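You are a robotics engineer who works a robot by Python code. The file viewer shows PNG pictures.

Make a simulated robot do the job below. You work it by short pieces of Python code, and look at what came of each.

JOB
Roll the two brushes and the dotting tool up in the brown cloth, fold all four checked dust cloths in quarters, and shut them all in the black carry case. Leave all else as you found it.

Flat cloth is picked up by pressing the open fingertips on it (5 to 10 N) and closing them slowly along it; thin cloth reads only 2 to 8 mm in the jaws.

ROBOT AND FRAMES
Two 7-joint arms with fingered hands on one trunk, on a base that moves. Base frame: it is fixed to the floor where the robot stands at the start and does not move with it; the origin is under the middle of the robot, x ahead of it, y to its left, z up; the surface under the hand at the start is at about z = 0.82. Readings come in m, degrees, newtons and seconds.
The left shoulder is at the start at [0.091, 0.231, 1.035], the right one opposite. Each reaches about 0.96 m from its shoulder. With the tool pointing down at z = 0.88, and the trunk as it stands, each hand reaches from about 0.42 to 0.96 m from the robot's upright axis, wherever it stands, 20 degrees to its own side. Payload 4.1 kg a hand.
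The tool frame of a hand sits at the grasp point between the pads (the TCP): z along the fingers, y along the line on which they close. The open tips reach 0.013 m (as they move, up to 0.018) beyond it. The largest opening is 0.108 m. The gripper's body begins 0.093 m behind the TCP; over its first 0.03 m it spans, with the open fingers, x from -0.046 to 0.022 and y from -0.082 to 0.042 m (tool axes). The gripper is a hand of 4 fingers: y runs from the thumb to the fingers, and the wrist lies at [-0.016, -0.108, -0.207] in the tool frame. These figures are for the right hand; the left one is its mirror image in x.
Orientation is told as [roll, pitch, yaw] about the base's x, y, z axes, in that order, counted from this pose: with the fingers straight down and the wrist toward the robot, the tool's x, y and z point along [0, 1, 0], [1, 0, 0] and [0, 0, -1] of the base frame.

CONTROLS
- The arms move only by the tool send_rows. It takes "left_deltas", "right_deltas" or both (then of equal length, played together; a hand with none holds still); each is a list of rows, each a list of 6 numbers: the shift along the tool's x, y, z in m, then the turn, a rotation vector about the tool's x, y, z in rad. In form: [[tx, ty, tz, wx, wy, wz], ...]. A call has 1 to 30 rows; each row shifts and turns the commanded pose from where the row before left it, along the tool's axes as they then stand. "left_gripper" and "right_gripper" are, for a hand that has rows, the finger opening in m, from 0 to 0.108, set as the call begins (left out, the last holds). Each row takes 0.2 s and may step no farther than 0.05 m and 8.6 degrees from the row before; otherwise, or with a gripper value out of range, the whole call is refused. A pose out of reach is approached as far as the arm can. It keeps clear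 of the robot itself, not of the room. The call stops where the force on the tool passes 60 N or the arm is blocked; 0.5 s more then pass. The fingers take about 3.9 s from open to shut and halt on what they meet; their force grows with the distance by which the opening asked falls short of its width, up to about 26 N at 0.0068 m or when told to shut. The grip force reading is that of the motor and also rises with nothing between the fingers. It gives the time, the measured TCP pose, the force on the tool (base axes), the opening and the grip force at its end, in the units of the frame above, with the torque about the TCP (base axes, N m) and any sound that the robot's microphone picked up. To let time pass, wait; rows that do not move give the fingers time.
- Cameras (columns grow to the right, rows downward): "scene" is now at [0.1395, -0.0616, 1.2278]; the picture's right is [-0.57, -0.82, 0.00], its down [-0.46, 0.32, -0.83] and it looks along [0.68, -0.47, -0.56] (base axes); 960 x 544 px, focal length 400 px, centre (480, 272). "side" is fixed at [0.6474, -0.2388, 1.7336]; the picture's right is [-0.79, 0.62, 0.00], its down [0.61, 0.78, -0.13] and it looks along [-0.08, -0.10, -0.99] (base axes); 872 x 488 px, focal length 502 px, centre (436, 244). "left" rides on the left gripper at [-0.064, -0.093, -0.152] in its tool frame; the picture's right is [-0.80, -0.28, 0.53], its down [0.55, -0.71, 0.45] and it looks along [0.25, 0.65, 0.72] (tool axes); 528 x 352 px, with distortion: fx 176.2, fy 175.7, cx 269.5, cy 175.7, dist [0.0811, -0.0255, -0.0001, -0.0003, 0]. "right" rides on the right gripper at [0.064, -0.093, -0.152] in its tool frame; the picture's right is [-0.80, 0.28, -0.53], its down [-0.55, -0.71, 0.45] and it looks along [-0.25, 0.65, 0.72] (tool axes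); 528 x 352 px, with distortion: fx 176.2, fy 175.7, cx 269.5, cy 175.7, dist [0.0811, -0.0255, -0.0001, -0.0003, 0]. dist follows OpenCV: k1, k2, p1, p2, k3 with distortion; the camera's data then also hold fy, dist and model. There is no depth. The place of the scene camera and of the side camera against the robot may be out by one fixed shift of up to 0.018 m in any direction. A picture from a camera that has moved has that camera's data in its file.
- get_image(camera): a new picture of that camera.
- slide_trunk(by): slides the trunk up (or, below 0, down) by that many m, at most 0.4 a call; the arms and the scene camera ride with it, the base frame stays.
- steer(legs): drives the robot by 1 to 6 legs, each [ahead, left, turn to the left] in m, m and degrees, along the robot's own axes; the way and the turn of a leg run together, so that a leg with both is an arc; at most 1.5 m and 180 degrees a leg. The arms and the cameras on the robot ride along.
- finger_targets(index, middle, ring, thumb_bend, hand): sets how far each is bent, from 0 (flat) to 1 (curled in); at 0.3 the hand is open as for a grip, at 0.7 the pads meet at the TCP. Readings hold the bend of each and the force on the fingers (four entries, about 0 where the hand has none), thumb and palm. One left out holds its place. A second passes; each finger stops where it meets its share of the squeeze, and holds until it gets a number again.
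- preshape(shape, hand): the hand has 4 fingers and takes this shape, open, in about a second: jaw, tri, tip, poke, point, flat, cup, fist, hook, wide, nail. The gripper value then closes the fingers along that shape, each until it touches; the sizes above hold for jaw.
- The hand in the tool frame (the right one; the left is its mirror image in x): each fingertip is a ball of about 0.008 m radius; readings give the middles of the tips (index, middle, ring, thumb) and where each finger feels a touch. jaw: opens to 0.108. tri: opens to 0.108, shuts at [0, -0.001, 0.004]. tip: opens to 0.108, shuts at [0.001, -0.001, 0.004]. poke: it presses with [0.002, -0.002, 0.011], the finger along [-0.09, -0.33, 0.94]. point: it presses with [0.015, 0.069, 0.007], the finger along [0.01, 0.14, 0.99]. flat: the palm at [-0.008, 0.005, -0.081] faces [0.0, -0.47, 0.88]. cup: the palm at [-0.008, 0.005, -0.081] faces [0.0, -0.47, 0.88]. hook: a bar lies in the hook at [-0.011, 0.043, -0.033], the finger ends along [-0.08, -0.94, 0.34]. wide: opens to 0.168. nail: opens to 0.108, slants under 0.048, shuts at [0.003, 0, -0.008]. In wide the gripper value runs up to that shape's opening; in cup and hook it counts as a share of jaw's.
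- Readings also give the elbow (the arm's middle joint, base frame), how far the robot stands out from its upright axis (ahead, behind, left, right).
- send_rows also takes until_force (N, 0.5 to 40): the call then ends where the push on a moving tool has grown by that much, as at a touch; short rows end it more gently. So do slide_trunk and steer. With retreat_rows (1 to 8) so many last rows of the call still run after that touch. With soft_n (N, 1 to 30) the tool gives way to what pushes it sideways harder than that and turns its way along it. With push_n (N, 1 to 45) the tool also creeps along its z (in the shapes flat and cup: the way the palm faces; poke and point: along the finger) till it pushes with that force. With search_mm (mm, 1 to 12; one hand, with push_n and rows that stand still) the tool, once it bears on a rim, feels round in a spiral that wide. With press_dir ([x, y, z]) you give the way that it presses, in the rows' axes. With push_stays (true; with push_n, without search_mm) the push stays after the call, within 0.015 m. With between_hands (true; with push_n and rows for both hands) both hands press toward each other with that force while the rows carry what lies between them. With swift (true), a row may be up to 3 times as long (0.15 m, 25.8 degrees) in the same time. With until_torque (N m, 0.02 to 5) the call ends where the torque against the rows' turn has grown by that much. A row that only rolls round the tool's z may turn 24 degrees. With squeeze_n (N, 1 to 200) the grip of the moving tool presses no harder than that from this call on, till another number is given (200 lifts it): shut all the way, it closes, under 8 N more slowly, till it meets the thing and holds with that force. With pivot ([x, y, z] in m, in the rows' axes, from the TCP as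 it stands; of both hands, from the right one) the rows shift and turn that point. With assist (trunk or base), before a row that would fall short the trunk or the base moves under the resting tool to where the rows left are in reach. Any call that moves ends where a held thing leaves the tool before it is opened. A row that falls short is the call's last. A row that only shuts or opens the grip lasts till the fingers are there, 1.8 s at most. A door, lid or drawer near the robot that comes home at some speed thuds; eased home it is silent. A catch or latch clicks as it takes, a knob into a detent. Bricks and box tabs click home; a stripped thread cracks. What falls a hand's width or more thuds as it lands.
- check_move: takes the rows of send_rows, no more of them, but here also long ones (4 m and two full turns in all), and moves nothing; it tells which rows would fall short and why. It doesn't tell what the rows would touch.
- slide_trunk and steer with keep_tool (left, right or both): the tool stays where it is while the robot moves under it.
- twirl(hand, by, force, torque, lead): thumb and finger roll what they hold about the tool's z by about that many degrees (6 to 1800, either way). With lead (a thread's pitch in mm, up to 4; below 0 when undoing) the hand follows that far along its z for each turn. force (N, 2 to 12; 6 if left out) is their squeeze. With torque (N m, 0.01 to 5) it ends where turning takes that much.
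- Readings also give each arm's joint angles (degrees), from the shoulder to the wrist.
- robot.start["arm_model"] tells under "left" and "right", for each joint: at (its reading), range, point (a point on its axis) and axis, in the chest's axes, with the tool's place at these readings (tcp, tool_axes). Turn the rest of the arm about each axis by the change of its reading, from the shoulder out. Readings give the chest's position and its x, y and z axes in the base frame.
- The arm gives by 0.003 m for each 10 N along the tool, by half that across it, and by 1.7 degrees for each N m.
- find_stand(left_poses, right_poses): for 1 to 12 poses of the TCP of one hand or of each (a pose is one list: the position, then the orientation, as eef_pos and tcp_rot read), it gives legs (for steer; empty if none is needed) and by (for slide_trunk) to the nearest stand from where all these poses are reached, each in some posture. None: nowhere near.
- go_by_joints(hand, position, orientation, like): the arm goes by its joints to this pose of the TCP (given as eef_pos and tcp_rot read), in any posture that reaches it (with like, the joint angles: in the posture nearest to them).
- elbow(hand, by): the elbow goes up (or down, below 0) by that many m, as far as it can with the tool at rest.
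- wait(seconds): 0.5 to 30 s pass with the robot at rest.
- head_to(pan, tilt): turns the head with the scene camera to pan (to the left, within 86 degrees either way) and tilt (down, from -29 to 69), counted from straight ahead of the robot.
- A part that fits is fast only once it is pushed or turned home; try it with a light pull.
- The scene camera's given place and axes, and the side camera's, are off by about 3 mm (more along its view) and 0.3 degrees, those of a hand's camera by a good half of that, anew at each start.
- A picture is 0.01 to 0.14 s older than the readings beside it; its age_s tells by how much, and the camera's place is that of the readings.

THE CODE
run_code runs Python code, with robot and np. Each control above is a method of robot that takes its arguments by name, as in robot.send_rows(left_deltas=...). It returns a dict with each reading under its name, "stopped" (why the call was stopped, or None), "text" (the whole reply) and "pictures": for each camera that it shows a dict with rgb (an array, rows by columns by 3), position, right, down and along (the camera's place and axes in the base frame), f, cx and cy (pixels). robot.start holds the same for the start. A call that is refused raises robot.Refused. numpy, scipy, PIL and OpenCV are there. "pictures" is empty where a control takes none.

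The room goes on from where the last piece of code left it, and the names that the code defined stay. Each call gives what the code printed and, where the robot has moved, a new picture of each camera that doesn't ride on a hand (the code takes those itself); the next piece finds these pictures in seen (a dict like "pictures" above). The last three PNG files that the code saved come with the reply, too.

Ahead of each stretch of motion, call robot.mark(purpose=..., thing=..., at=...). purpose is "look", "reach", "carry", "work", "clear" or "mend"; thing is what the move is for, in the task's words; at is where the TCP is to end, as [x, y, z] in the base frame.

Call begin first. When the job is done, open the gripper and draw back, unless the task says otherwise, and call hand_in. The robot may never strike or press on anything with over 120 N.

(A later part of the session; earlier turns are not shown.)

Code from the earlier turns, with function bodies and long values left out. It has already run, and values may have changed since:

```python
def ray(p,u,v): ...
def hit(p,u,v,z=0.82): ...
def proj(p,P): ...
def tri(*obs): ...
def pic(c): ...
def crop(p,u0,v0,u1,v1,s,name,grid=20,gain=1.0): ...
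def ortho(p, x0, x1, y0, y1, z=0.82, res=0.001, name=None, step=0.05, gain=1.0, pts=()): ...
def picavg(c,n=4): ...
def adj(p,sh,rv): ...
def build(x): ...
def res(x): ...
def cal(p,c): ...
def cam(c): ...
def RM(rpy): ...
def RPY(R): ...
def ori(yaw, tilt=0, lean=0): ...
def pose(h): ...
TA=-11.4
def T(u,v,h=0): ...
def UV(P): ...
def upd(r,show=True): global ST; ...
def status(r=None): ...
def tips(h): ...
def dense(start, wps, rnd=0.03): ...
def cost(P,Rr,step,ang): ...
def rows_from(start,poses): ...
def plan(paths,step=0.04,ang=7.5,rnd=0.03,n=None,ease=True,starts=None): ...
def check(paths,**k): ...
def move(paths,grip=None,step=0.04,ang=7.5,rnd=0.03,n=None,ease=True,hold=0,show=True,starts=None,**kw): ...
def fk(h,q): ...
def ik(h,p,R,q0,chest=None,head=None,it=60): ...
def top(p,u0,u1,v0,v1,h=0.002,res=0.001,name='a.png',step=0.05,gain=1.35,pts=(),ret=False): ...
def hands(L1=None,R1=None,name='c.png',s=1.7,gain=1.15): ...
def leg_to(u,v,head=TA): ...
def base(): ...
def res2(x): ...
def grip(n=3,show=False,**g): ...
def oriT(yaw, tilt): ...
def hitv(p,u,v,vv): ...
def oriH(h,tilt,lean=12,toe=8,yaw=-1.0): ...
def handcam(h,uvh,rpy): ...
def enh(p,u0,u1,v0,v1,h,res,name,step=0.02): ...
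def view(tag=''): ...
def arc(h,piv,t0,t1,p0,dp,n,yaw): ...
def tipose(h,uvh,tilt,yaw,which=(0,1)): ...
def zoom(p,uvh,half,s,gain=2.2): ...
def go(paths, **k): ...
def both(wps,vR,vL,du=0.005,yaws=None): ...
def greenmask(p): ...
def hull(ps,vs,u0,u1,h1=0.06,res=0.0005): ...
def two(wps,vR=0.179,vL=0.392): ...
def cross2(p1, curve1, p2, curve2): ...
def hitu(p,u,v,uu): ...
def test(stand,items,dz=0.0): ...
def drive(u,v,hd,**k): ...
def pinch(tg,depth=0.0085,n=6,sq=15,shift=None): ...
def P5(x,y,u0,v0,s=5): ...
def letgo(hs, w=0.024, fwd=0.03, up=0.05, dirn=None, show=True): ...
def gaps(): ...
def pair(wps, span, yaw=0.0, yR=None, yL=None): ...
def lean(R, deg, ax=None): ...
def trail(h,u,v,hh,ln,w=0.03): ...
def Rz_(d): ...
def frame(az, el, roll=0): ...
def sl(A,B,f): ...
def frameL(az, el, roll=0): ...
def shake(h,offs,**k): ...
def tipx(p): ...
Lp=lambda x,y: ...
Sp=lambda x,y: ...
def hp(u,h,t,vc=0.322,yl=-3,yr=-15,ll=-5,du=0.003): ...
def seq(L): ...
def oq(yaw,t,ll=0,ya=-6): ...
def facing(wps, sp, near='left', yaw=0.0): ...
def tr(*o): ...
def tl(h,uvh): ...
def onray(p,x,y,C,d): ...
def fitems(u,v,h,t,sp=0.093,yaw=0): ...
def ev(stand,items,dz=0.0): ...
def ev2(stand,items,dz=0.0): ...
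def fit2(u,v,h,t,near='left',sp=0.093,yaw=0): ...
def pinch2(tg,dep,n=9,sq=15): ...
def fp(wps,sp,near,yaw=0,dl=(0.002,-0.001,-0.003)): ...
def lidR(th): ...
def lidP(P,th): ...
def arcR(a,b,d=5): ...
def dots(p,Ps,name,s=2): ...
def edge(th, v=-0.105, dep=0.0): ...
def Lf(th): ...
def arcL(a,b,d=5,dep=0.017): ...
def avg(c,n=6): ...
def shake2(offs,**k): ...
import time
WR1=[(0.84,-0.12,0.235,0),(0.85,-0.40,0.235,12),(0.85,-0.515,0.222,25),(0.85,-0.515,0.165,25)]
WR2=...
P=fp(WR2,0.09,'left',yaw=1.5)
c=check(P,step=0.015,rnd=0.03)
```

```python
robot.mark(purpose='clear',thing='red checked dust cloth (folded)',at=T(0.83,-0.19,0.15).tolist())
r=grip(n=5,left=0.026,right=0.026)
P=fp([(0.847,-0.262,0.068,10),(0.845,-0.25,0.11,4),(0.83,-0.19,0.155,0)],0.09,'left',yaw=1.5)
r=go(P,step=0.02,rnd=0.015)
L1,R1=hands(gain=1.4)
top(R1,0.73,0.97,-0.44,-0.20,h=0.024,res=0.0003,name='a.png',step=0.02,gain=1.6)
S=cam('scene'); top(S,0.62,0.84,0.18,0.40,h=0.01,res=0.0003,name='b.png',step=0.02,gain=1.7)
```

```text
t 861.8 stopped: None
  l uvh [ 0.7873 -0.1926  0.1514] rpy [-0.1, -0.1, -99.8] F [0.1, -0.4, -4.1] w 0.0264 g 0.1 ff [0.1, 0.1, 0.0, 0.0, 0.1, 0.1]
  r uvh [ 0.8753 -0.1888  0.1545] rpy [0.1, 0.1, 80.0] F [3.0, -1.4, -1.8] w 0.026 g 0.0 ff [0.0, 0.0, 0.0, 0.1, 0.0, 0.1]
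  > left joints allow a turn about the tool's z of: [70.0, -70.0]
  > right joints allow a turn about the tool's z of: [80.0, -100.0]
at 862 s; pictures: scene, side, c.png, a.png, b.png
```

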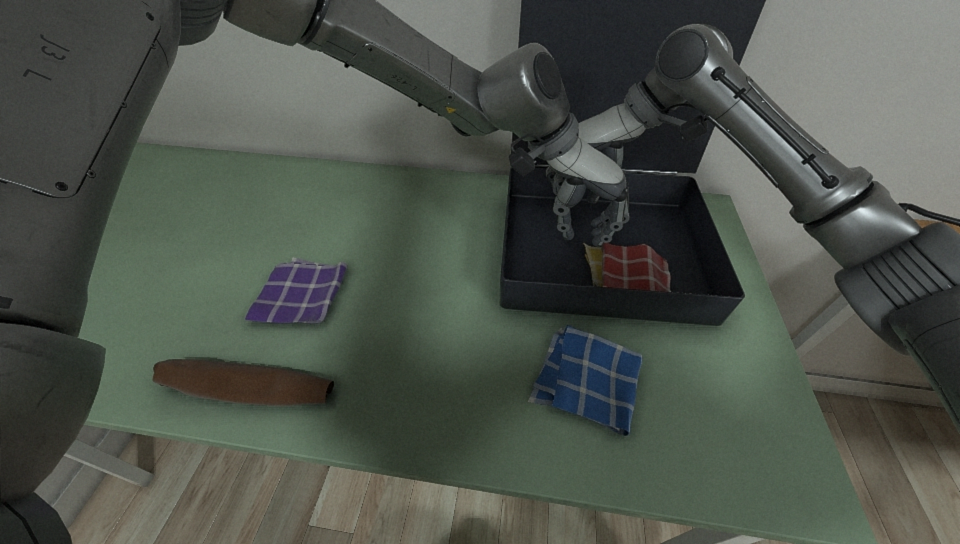

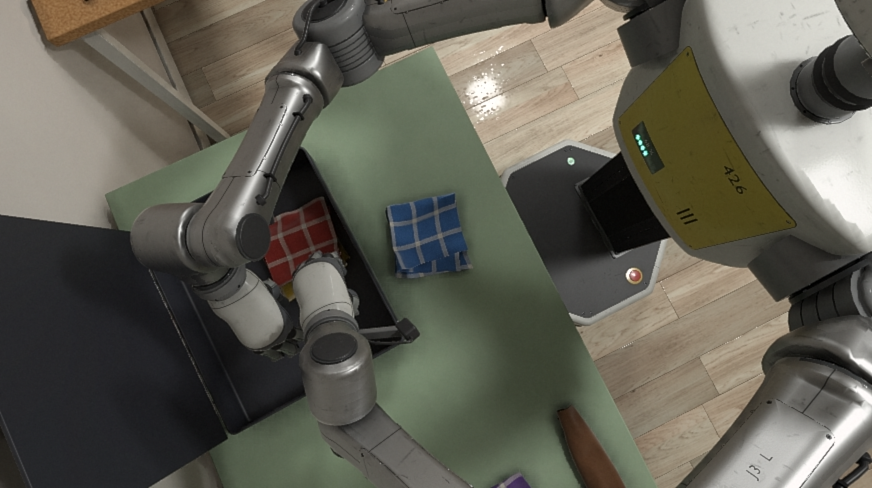

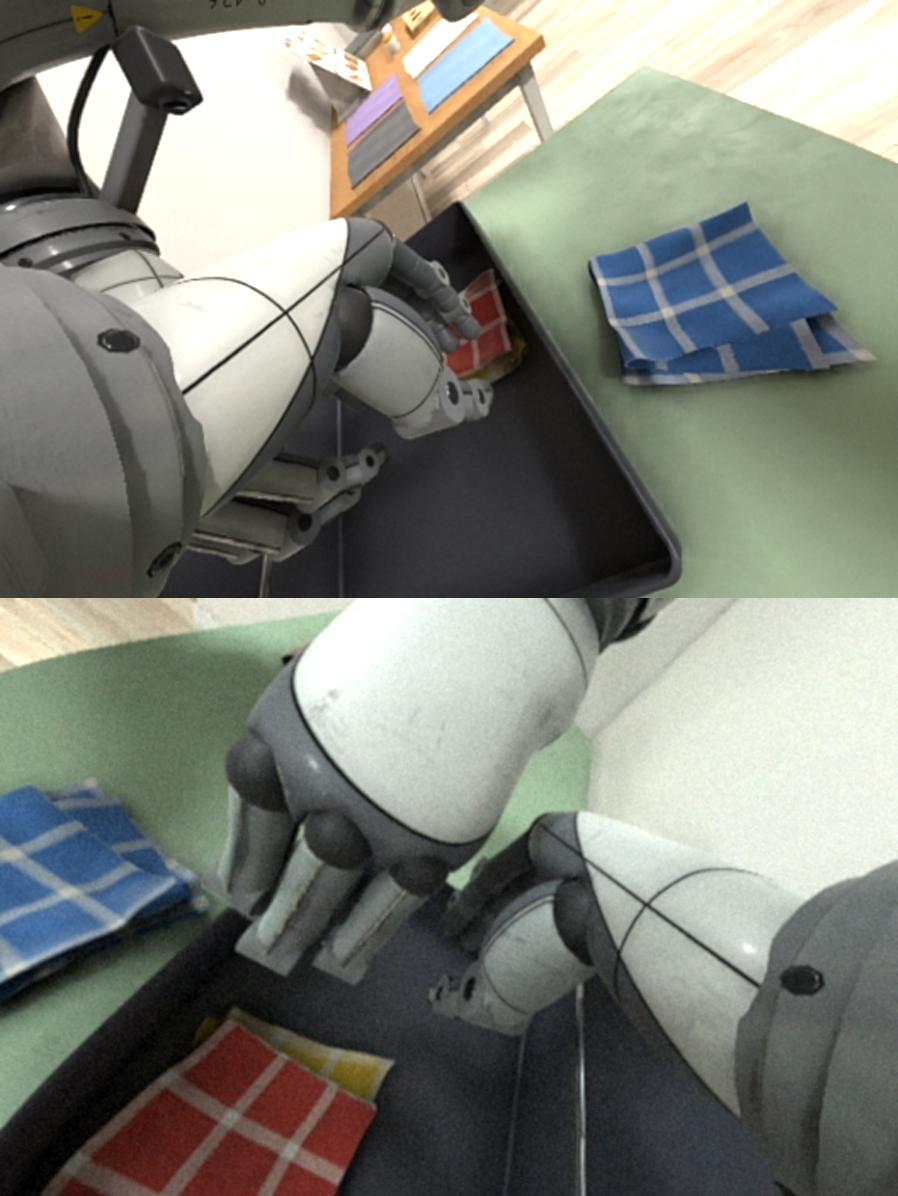

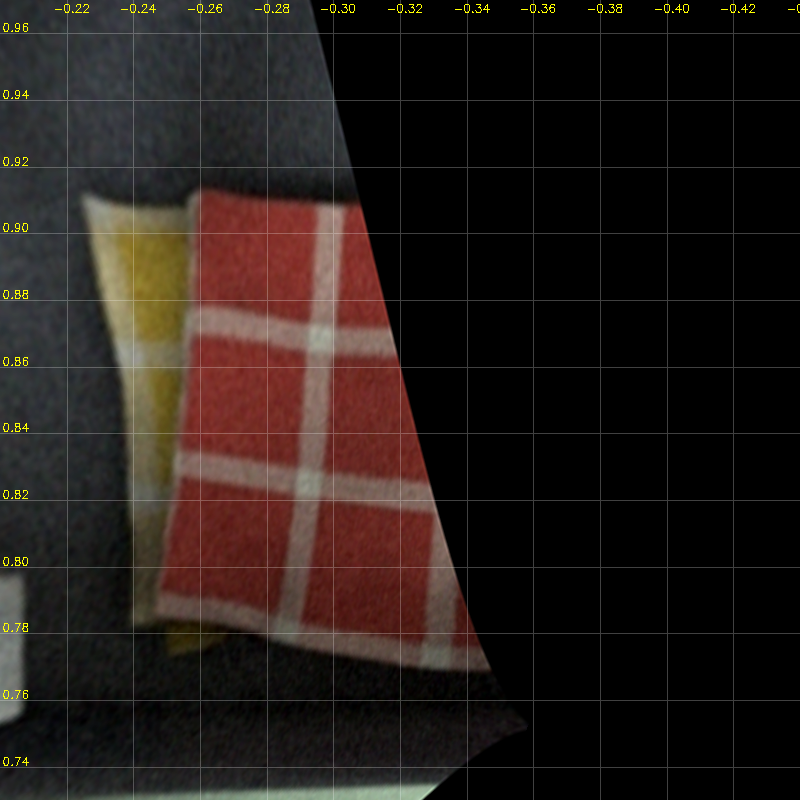

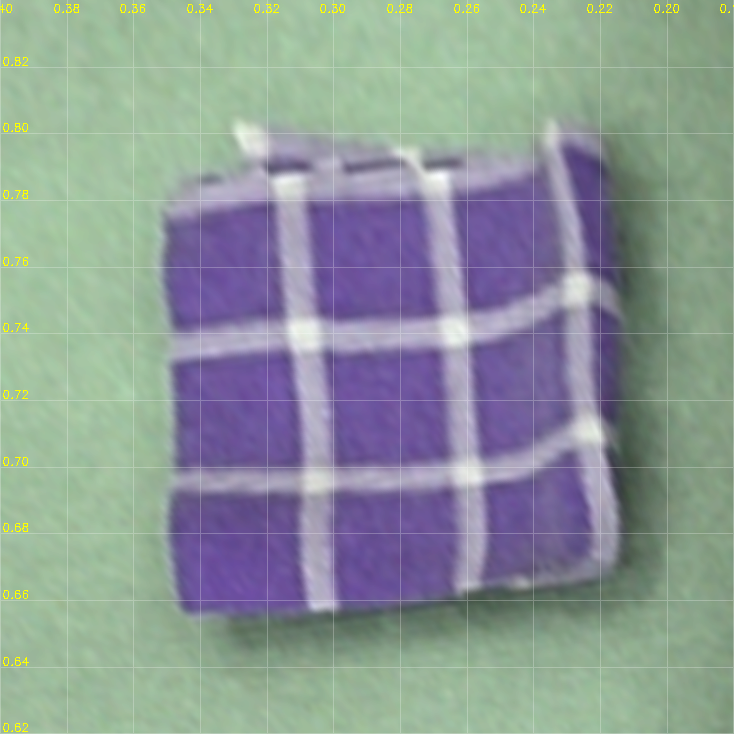

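```python
P=fp([(0.79,0.0,0.16,0),(0.735,0.19,0.12,0),(0.724,0.222,0.06,0)],0.09,'left',yaw=2)
c=check(P,step=0.042,rnd=0.04)
if 'every row' in c['text']:
    robot.mark(purpose='reach',thing='purple checked dust cloth (folded)',at=T(0.724,0.222,0.008).tolist())
    r=go(P,step=0.042,rnd=0.04,grip={'left':0.046,'right':0.046})
    L1,R1=hands()
    top(L1,0.62,0.84,0.16,0.38,h=0.014,res=0.0003,name='a.png',step=0.02,gain=1.7)
    top(R1,0.62,0.84,0.16,0.38,h=0.014,res=0.0003,name='b.png',step=0.02,gain=1.4)
```

```text
12 rows: every row is in reach
left fingertips at the last pose, as now bent (base frame): [[0.701, 0.062, 0.874], [0.719, 0.059, 0.873], [0.736, 0.056, 0.878], [0.717, 0.103, 0.875]]
right fingertips at the last pose, as now bent (base frame): [[0.792, 0.089, 0.877], [0.811, 0.086, 0.877], [0.828, 0.084, 0.881], [0.795, 0.045, 0.878]]
t 865.4 stopped: None
  l uvh [0.6822 0.2198 0.0566] rpy [-0.3, 0.1, -99.3] F [-0.4, 0.1, -3.2] w 0.0446 g 0.1 ff [0.1, 0.0, 0.0, 0.1, 0.1, 0.0]
  r uvh [0.77   0.2235 0.0592] rpy [0.1, 0.0, 80.6] F [2.6, 0.7, -0.7] w 0.0446 g 0.1 ff [0.0, 0.0, 0.1, 0.0, 0.0, 0.1]
  > left joints allow a turn about the tool's z of: [80.0, -50.0]
  > right joints allow a turn about the tool's z of: [80.0, -10.0]
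at 865 s; pictures: scene, side, c.png, a.png, b.png
```

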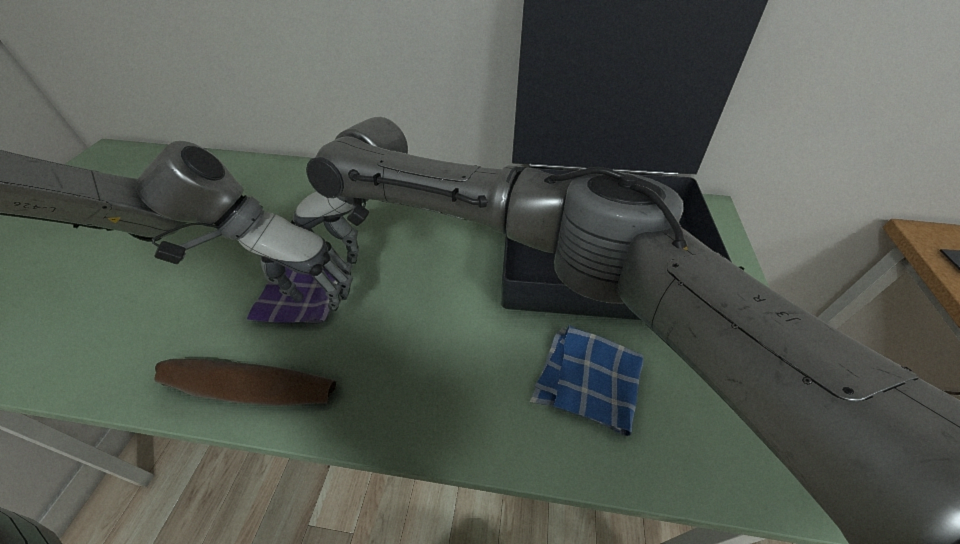

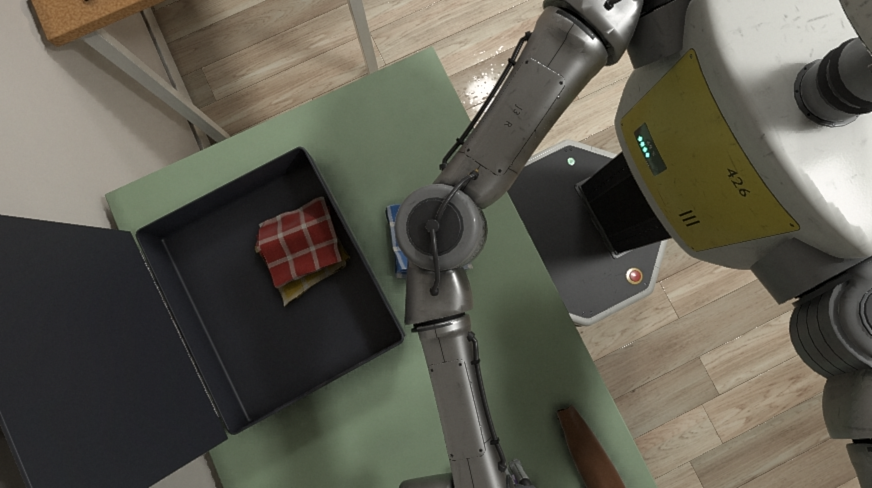

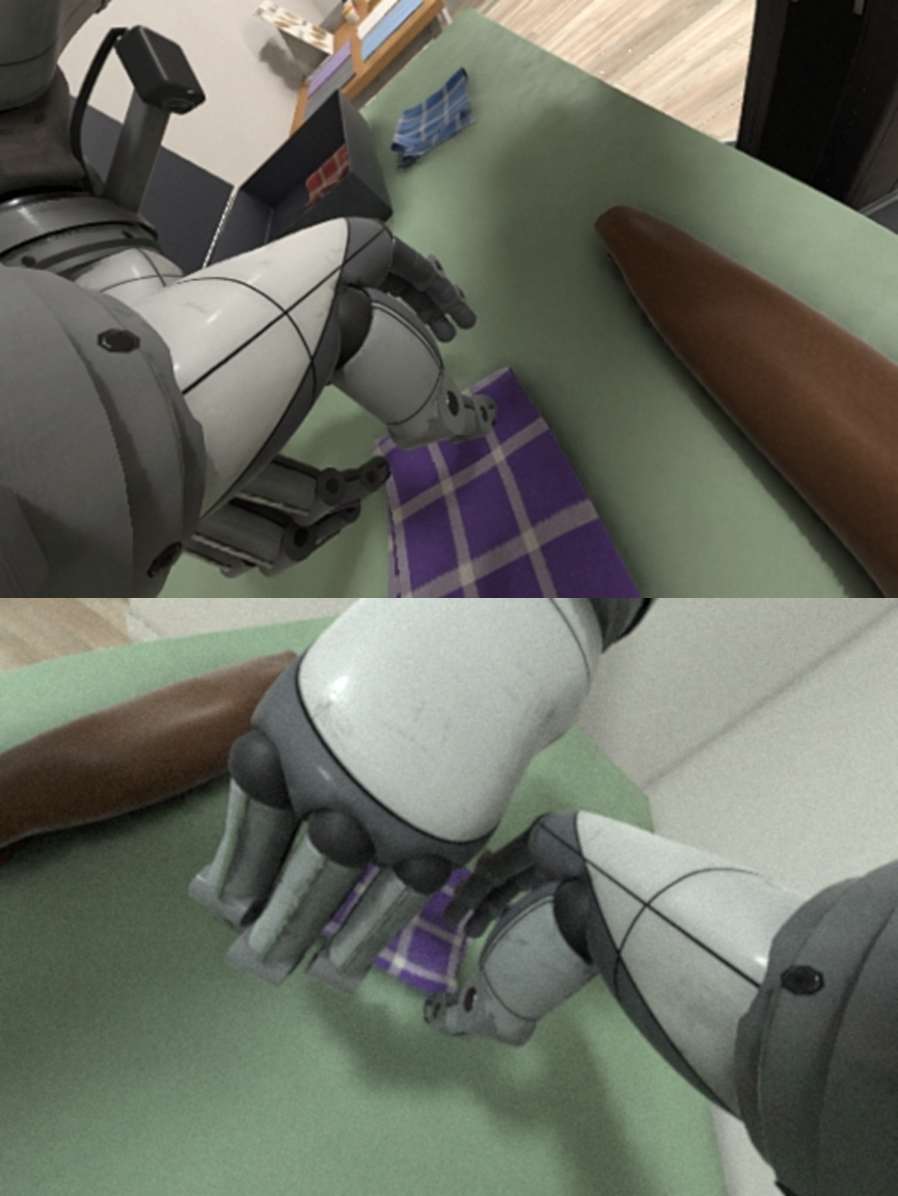

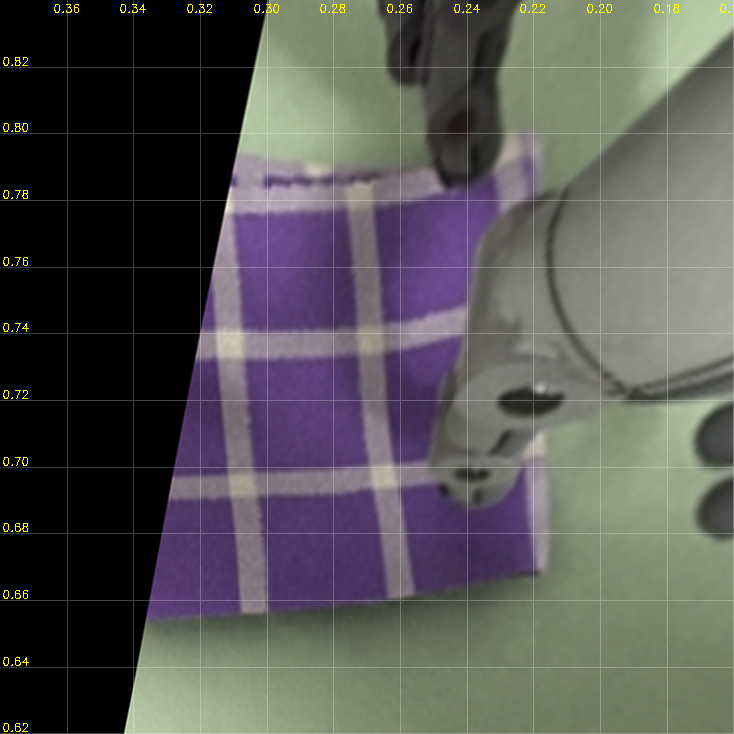

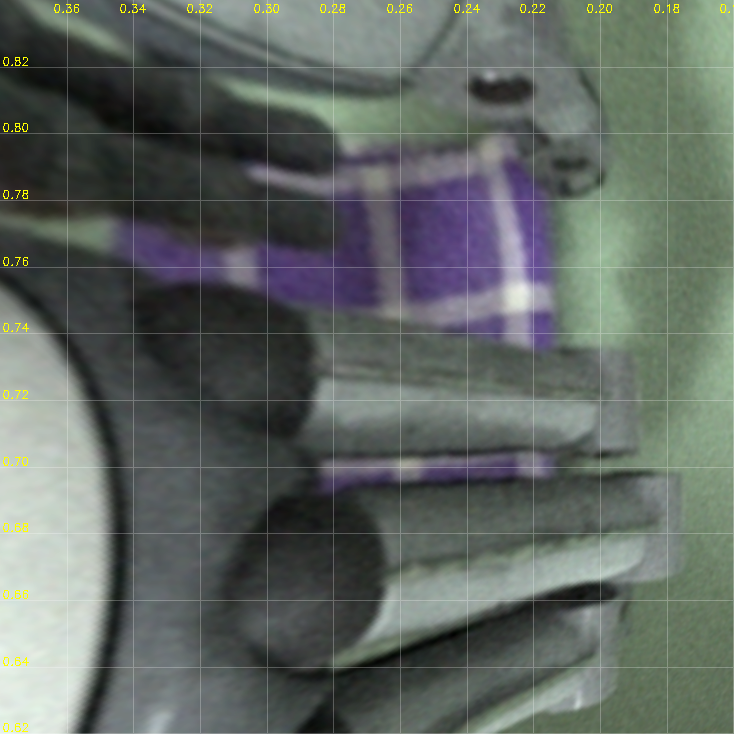

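```python
RL=ori(TA-88); RR=ori(TA+92)
g=pinch2({'left':(0.687,0.221,RL),'right':(0.776,0.223,RR)},{'left':0.0075,'right':0.0095},n=10)
L1,R1=hands(name='b.png')
if min(g.values())>0.0145:
    robot.mark(purpose='carry',thing='purple checked dust cloth (folded)',at=T(0.842,-0.215,0.031).tolist())
    P=fp([(0.731,0.228,0.05,0),(0.733,0.25,0.125,0),(0.76,0.2,0.18,0),(0.835,0.02,0.17,0)],0.09,'left',yaw=2)
    c=check(P,step=0.025,rnd=0.03)
    if 'every row' in c['text']:
        r=go(P,step=0.025,rnd=0.03)
        gaps(); time.sleep(0.8)
        L1,R1=hands(); S=cam('scene')
        x,y=proj(S,T(0.80,0.02,0.11))[:2]; x=int(x);y=int(y)
        crop(S,x-45,y-60,x+45,y+45,8,'a.png',gain=1.9)
```

```text
t 867.6 stopped: None
  l uvh [0.6883 0.2201 0.0131] rpy [0.3, 0.6, -99.3] F [-0.6, 0.5, 8.9] w 0.0459 g 0.1 ff [0.8, 0.6, 0.1, 0.0, 0.1, 0.0]
  r uvh [0.7769 0.2241 0.0142] rpy [-0.1, -0.7, 80.6] F [3.4, 0.0, 11.8] w 0.0462 g 0.1 ff [0.0, 0.0, 0.0, 0.0, 0.0, 0.1]
  > left joints allow a turn about the tool's z of: [80.0, -160.0]
  > right joints allow a turn about the tool's z of: [0.0, 0.0]
t 872.7 stopped: None
  l uvh [0.6891 0.2212 0.0131] rpy [0.4, 0.6, -99.3] F [0.9, 1.8, 8.6] w 0.0015 g 15.3 ff [0.0, 0.0, 0.0, 0.0, 0.2, 0.0]
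  r uvh [0.7761 0.2245 0.0145] rpy [0.0, -0.5, 80.6] F [1.3, 1.0, 11.5] w 0.0037 g 14.9 ff [0.1, 0.1, 0.0, 0.0, 0.0, 0.0]
  > left joints allow a turn about the tool's z of: [80.0, -160.0]
  > right joints allow a turn about the tool's z of: [0.0, 0.0]
{'left': 0.0179, 'right': 0.015}
17 rows: every row is in reach
left fingertips at the last pose, as now bent (base frame): [[0.776, -0.136, 0.98], [0.788, -0.139, 0.98], [0.807, -0.143, 0.982], [0.783, -0.119, 0.98]]
right fingertips at the last pose, as now bent (base frame): [[0.861, -0.136, 0.982], [0.878, -0.141, 0.983], [0.895, -0.148, 0.986], [0.865, -0.154, 0.984]]
t 876.9 stopped: None
  l uvh [0.7936 0.0176 0.1667] rpy [0.0, 0.1, -99.3] F [0.2, 1.6, -5.8] w 0.0012 g 15.1 ff [0.0, 0.0, 0.0, 0.0, 0.0, 0.0]
  r uvh [0.8811 0.0218 0.1689] rpy [0.1, 0.0, 80.6] F [2.6, 0.8, -1.2] w 0.0025 g 14.8 ff [0.0, 0.1, 0.0, 0.0, 0.1, 0.1]
  > left joints allow a turn about the tool's z of: [80.0, -40.0]
  > right joints allow a turn about the tool's z of: [80.0, -20.0]
gaps {'left': (0.0183, 15.1), 'right': (0.0138, 14.8)}
at 878 s; pictures: scene, side, b.png, c.png, a.png
```

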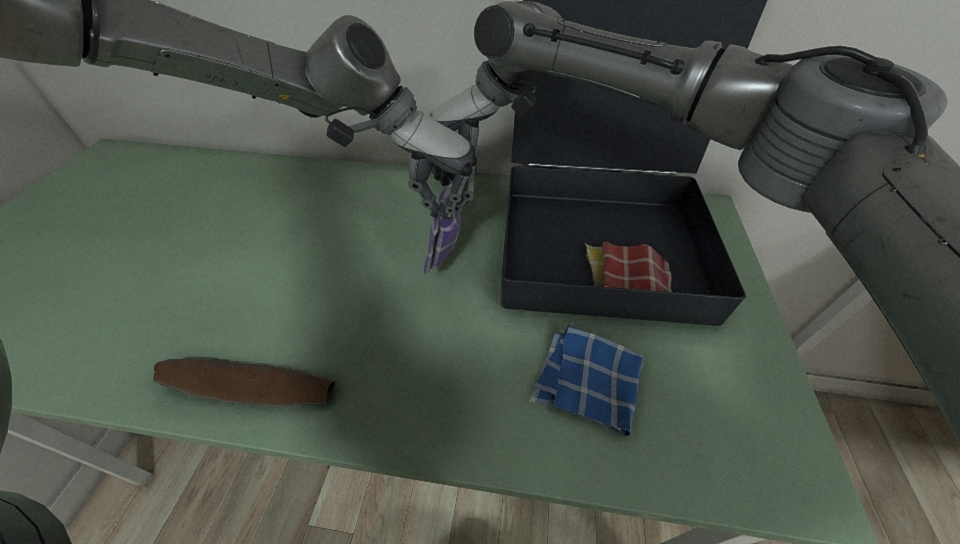

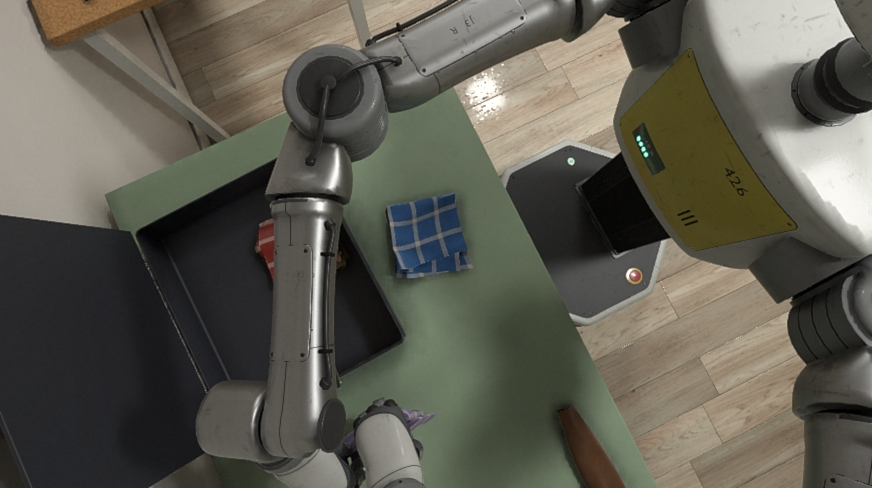

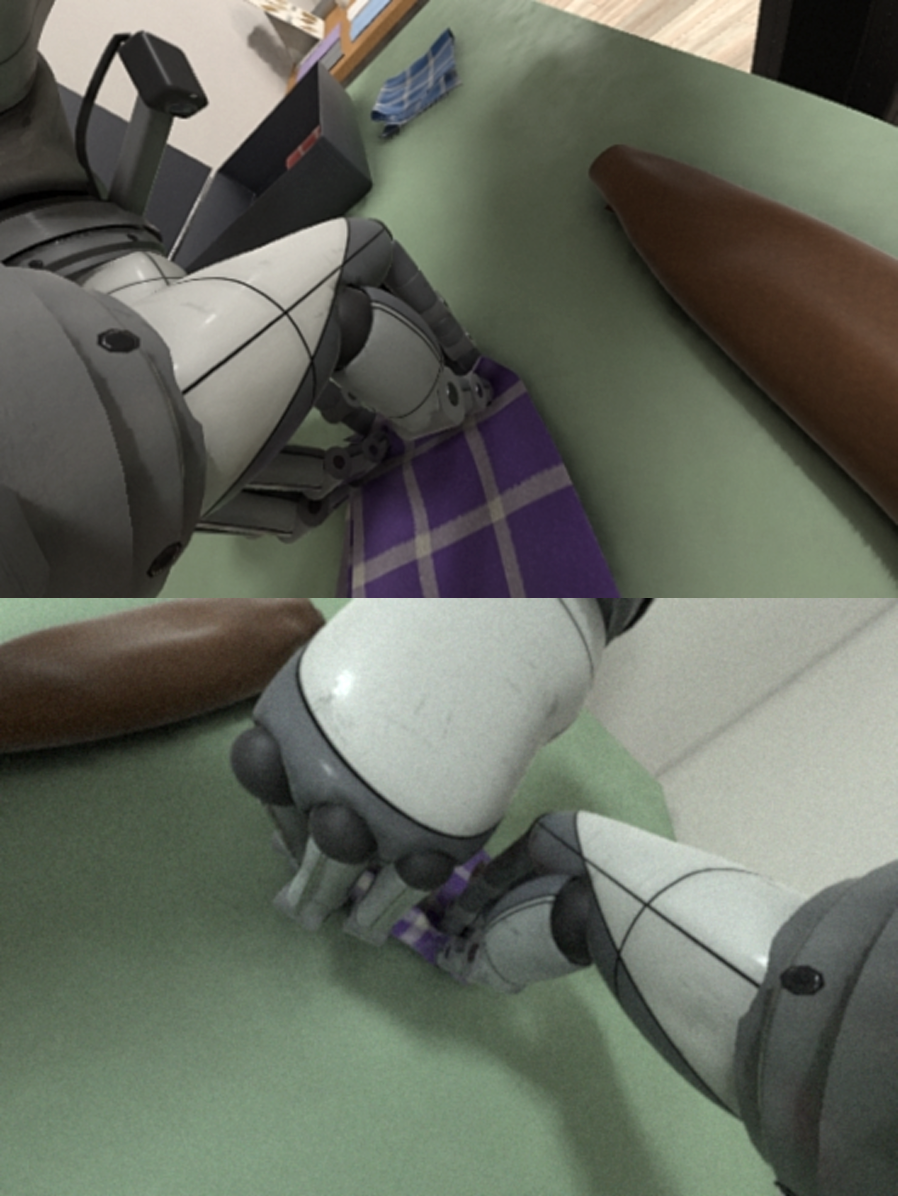

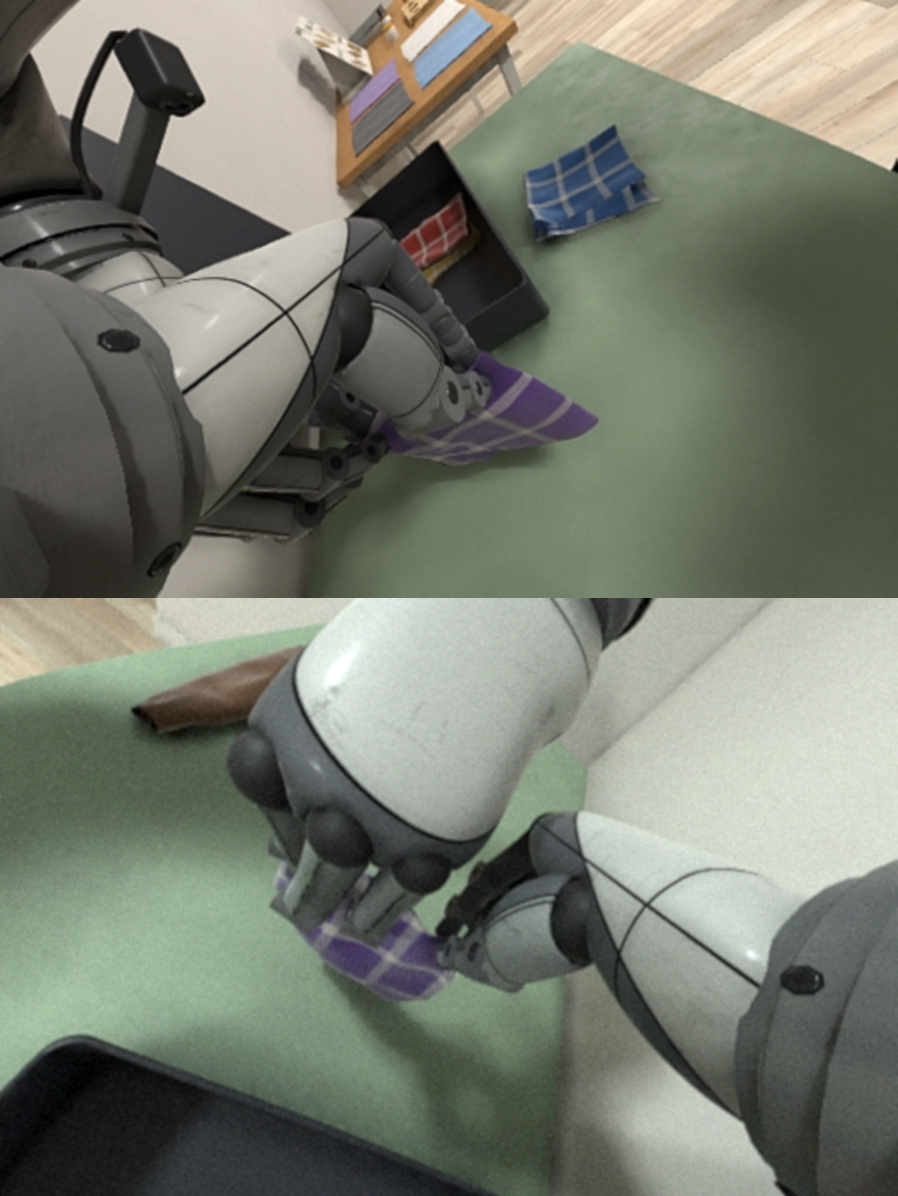

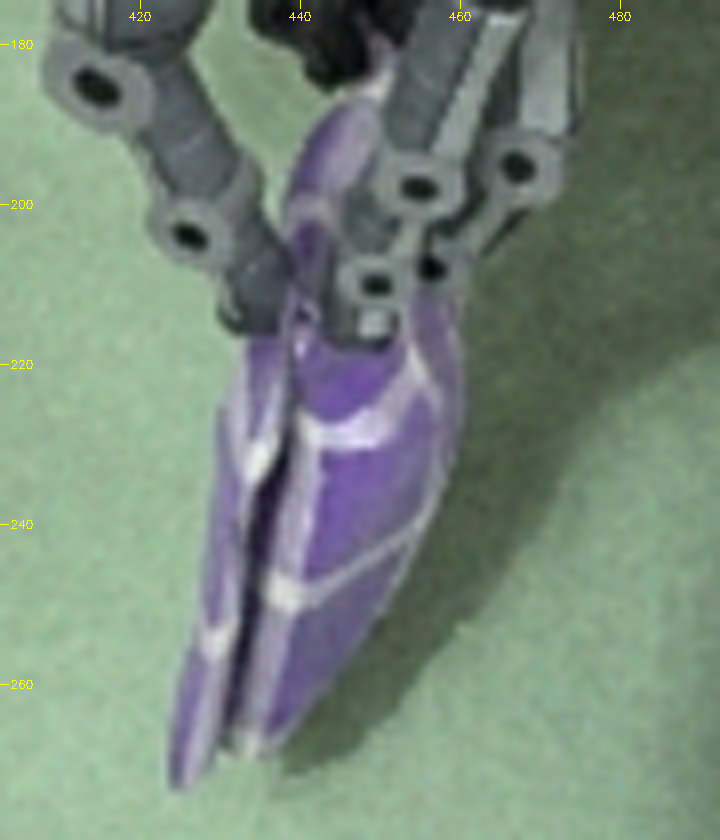

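```python
WL=[(0.843,-0.04,0.158,0),(0.843,-0.10,0.148,-5),(0.843,-0.148,0.112,-9),(0.843,-0.18,0.076,-12),(0.843,-0.198,0.049,-14),(0.843,-0.210,0.031,-14)]
P=fp(WL,0.09,'left',yaw=2)
c=check(P,step=0.014,rnd=0.025)
if 'every row' in c['text']:
    r=go(P,step=0.014,rnd=0.025)
    gaps()
    L1,R1=hands(gain=1.5)
```

```text
22 rows: every row is in reach
left fingertips at the last pose, as now bent (base frame): [[0.738, -0.365, 0.846], [0.75, -0.366, 0.845], [0.769, -0.371, 0.848], [0.745, -0.348, 0.851]]
right fingertips at the last pose, as now bent (base frame): [[0.823, -0.364, 0.851], [0.84, -0.369, 0.852], [0.858, -0.374, 0.854], [0.826, -0.379, 0.849]]
t 883.4 stopped: None
  l uvh [ 0.8013 -0.213   0.0276] rpy [0.0, 14.2, -99.5] F [-0.3, -1.7, -3.4] w 0.0006 g 15.7 ff [0.0, 0.1, 0.0, 0.0, 0.0, 0.0]
  r uvh [ 0.8885 -0.2092  0.0293] rpy [0.1, -14.1, 80.6] F [2.9, 0.1, -1.1] w 0.0019 g 15.1 ff [0.0, 0.0, 0.0, 0.0, 0.1, 0.0]
  > left joints allow a turn about the tool's z of: [50.0, -30.0]
  > right joints allow a turn about the tool's z of: [30.0, -50.0]
gaps {'left': (0.019, 15.7), 'right': (0.0129, 15.1)}
at 883 s; pictures: scene, side, c.png
```

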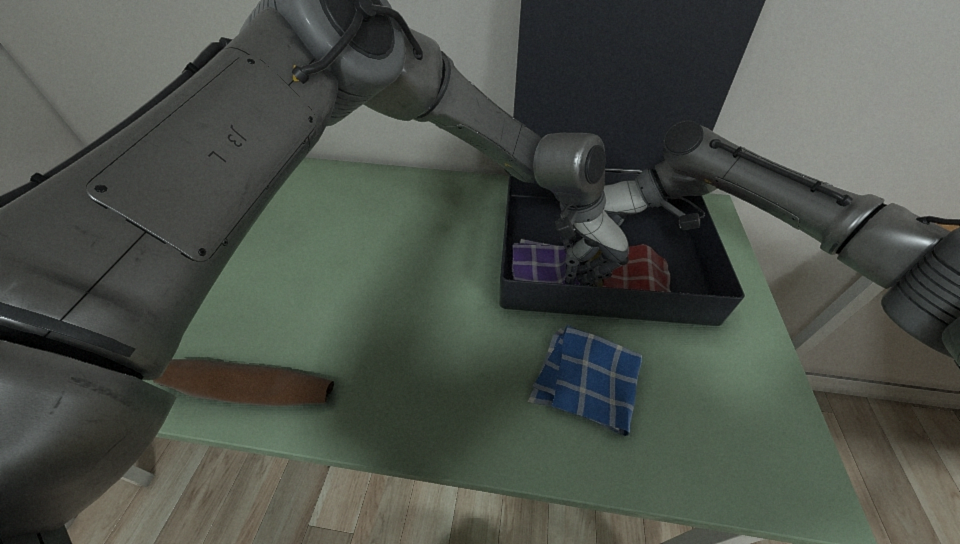

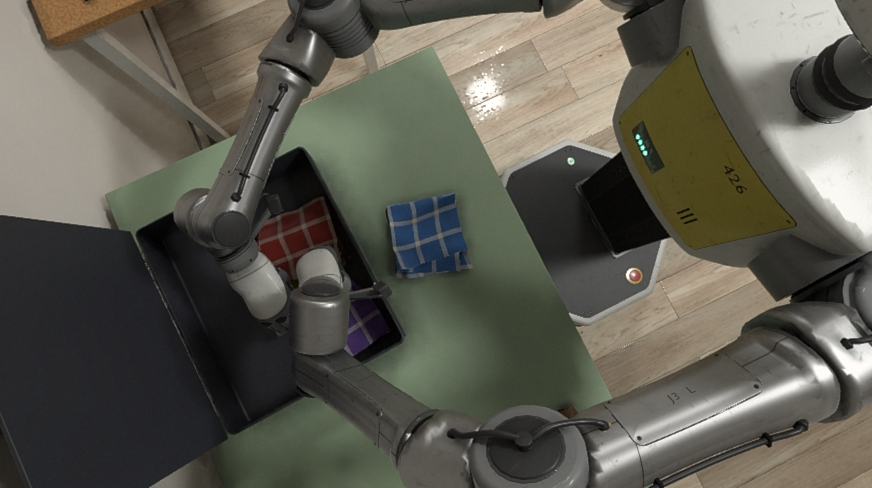

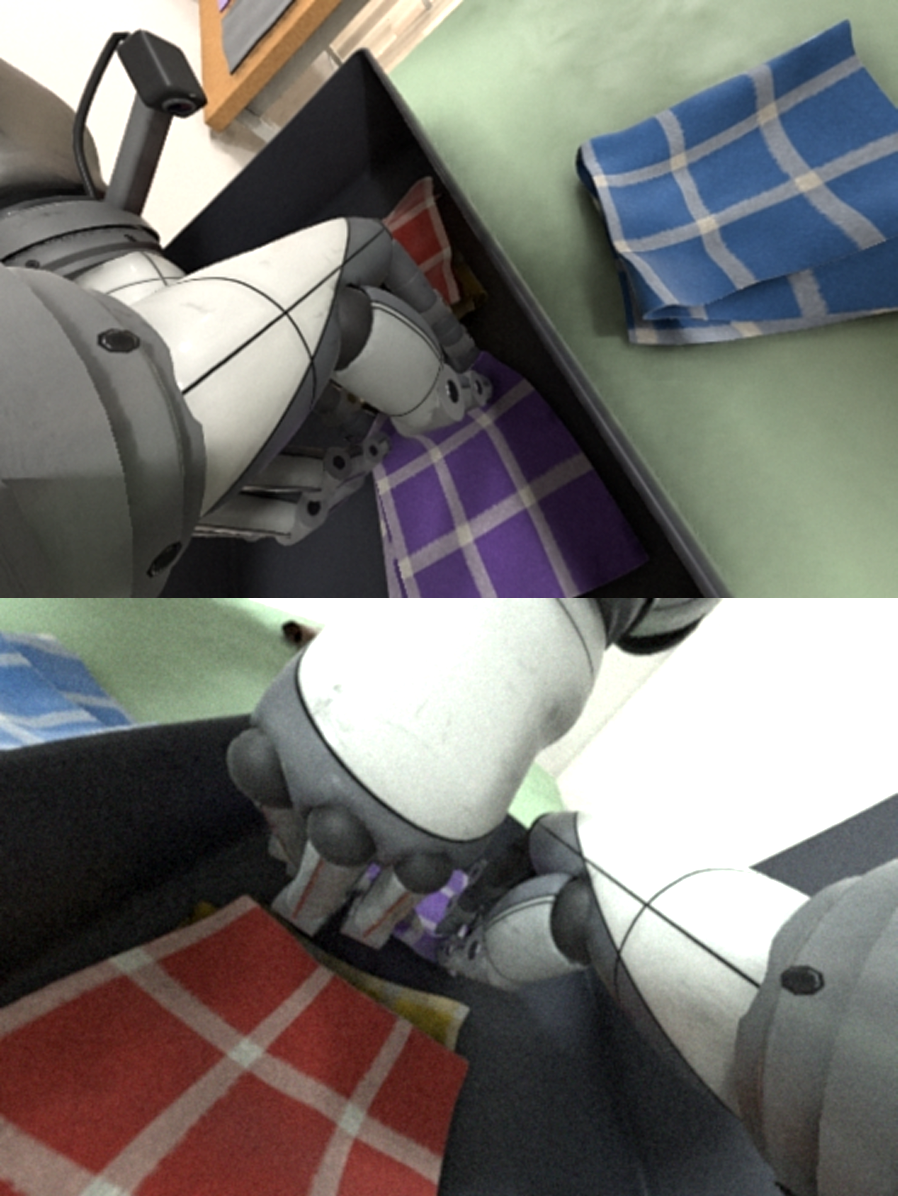

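```python
robot.mark(purpose='clear',thing='purple checked dust cloth (folded)',at=T(0.79,-0.23,0.15).tolist())
r=grip(n=5,left=0.024,right=0.024)
P=fp([(0.843,-0.215,0.056,-11),(0.843,-0.217,0.11,-4),(0.80,-0.228,0.15,0)],0.09,'left',yaw=1)
r=go(P,step=0.02,rnd=0.015)
L1,R1=hands(gain=1.3)
top(L1,0.73,0.95,-0.28,-0.06,h=0.014,res=0.0003,name='a.png',step=0.02,gain=1.8)
S=avg('scene',3); top(S,0.51,0.75,-0.35,-0.11,h=0.008,res=0.0003,name='b.png',step=0.02,gain=1.9)
```

```text
t 887.2 stopped: None
  l uvh [ 0.758  -0.2297  0.1463] rpy [0.3, 0.0, -100.3] F [0.3, -0.5, -4.9] w 0.0242 g 0.1 ff [0.1, 0.0, 0.1, 0.1, 0.0, 0.0]
  r uvh [ 0.8461 -0.2274  0.1484] rpy [0.1, -0.4, 79.6] F [2.1, 0.6, -2.3] w 0.0245 g 0.1 ff [0.0, 0.0, 0.0, 0.0, 0.0, 0.0]
  > left joints allow a turn about the tool's z of: [80.0, -50.0]
  > right joints allow a turn about the tool's z of: [80.0, -120.0]
at 887 s; pictures: scene, side, c.png, a.png, b.png
```

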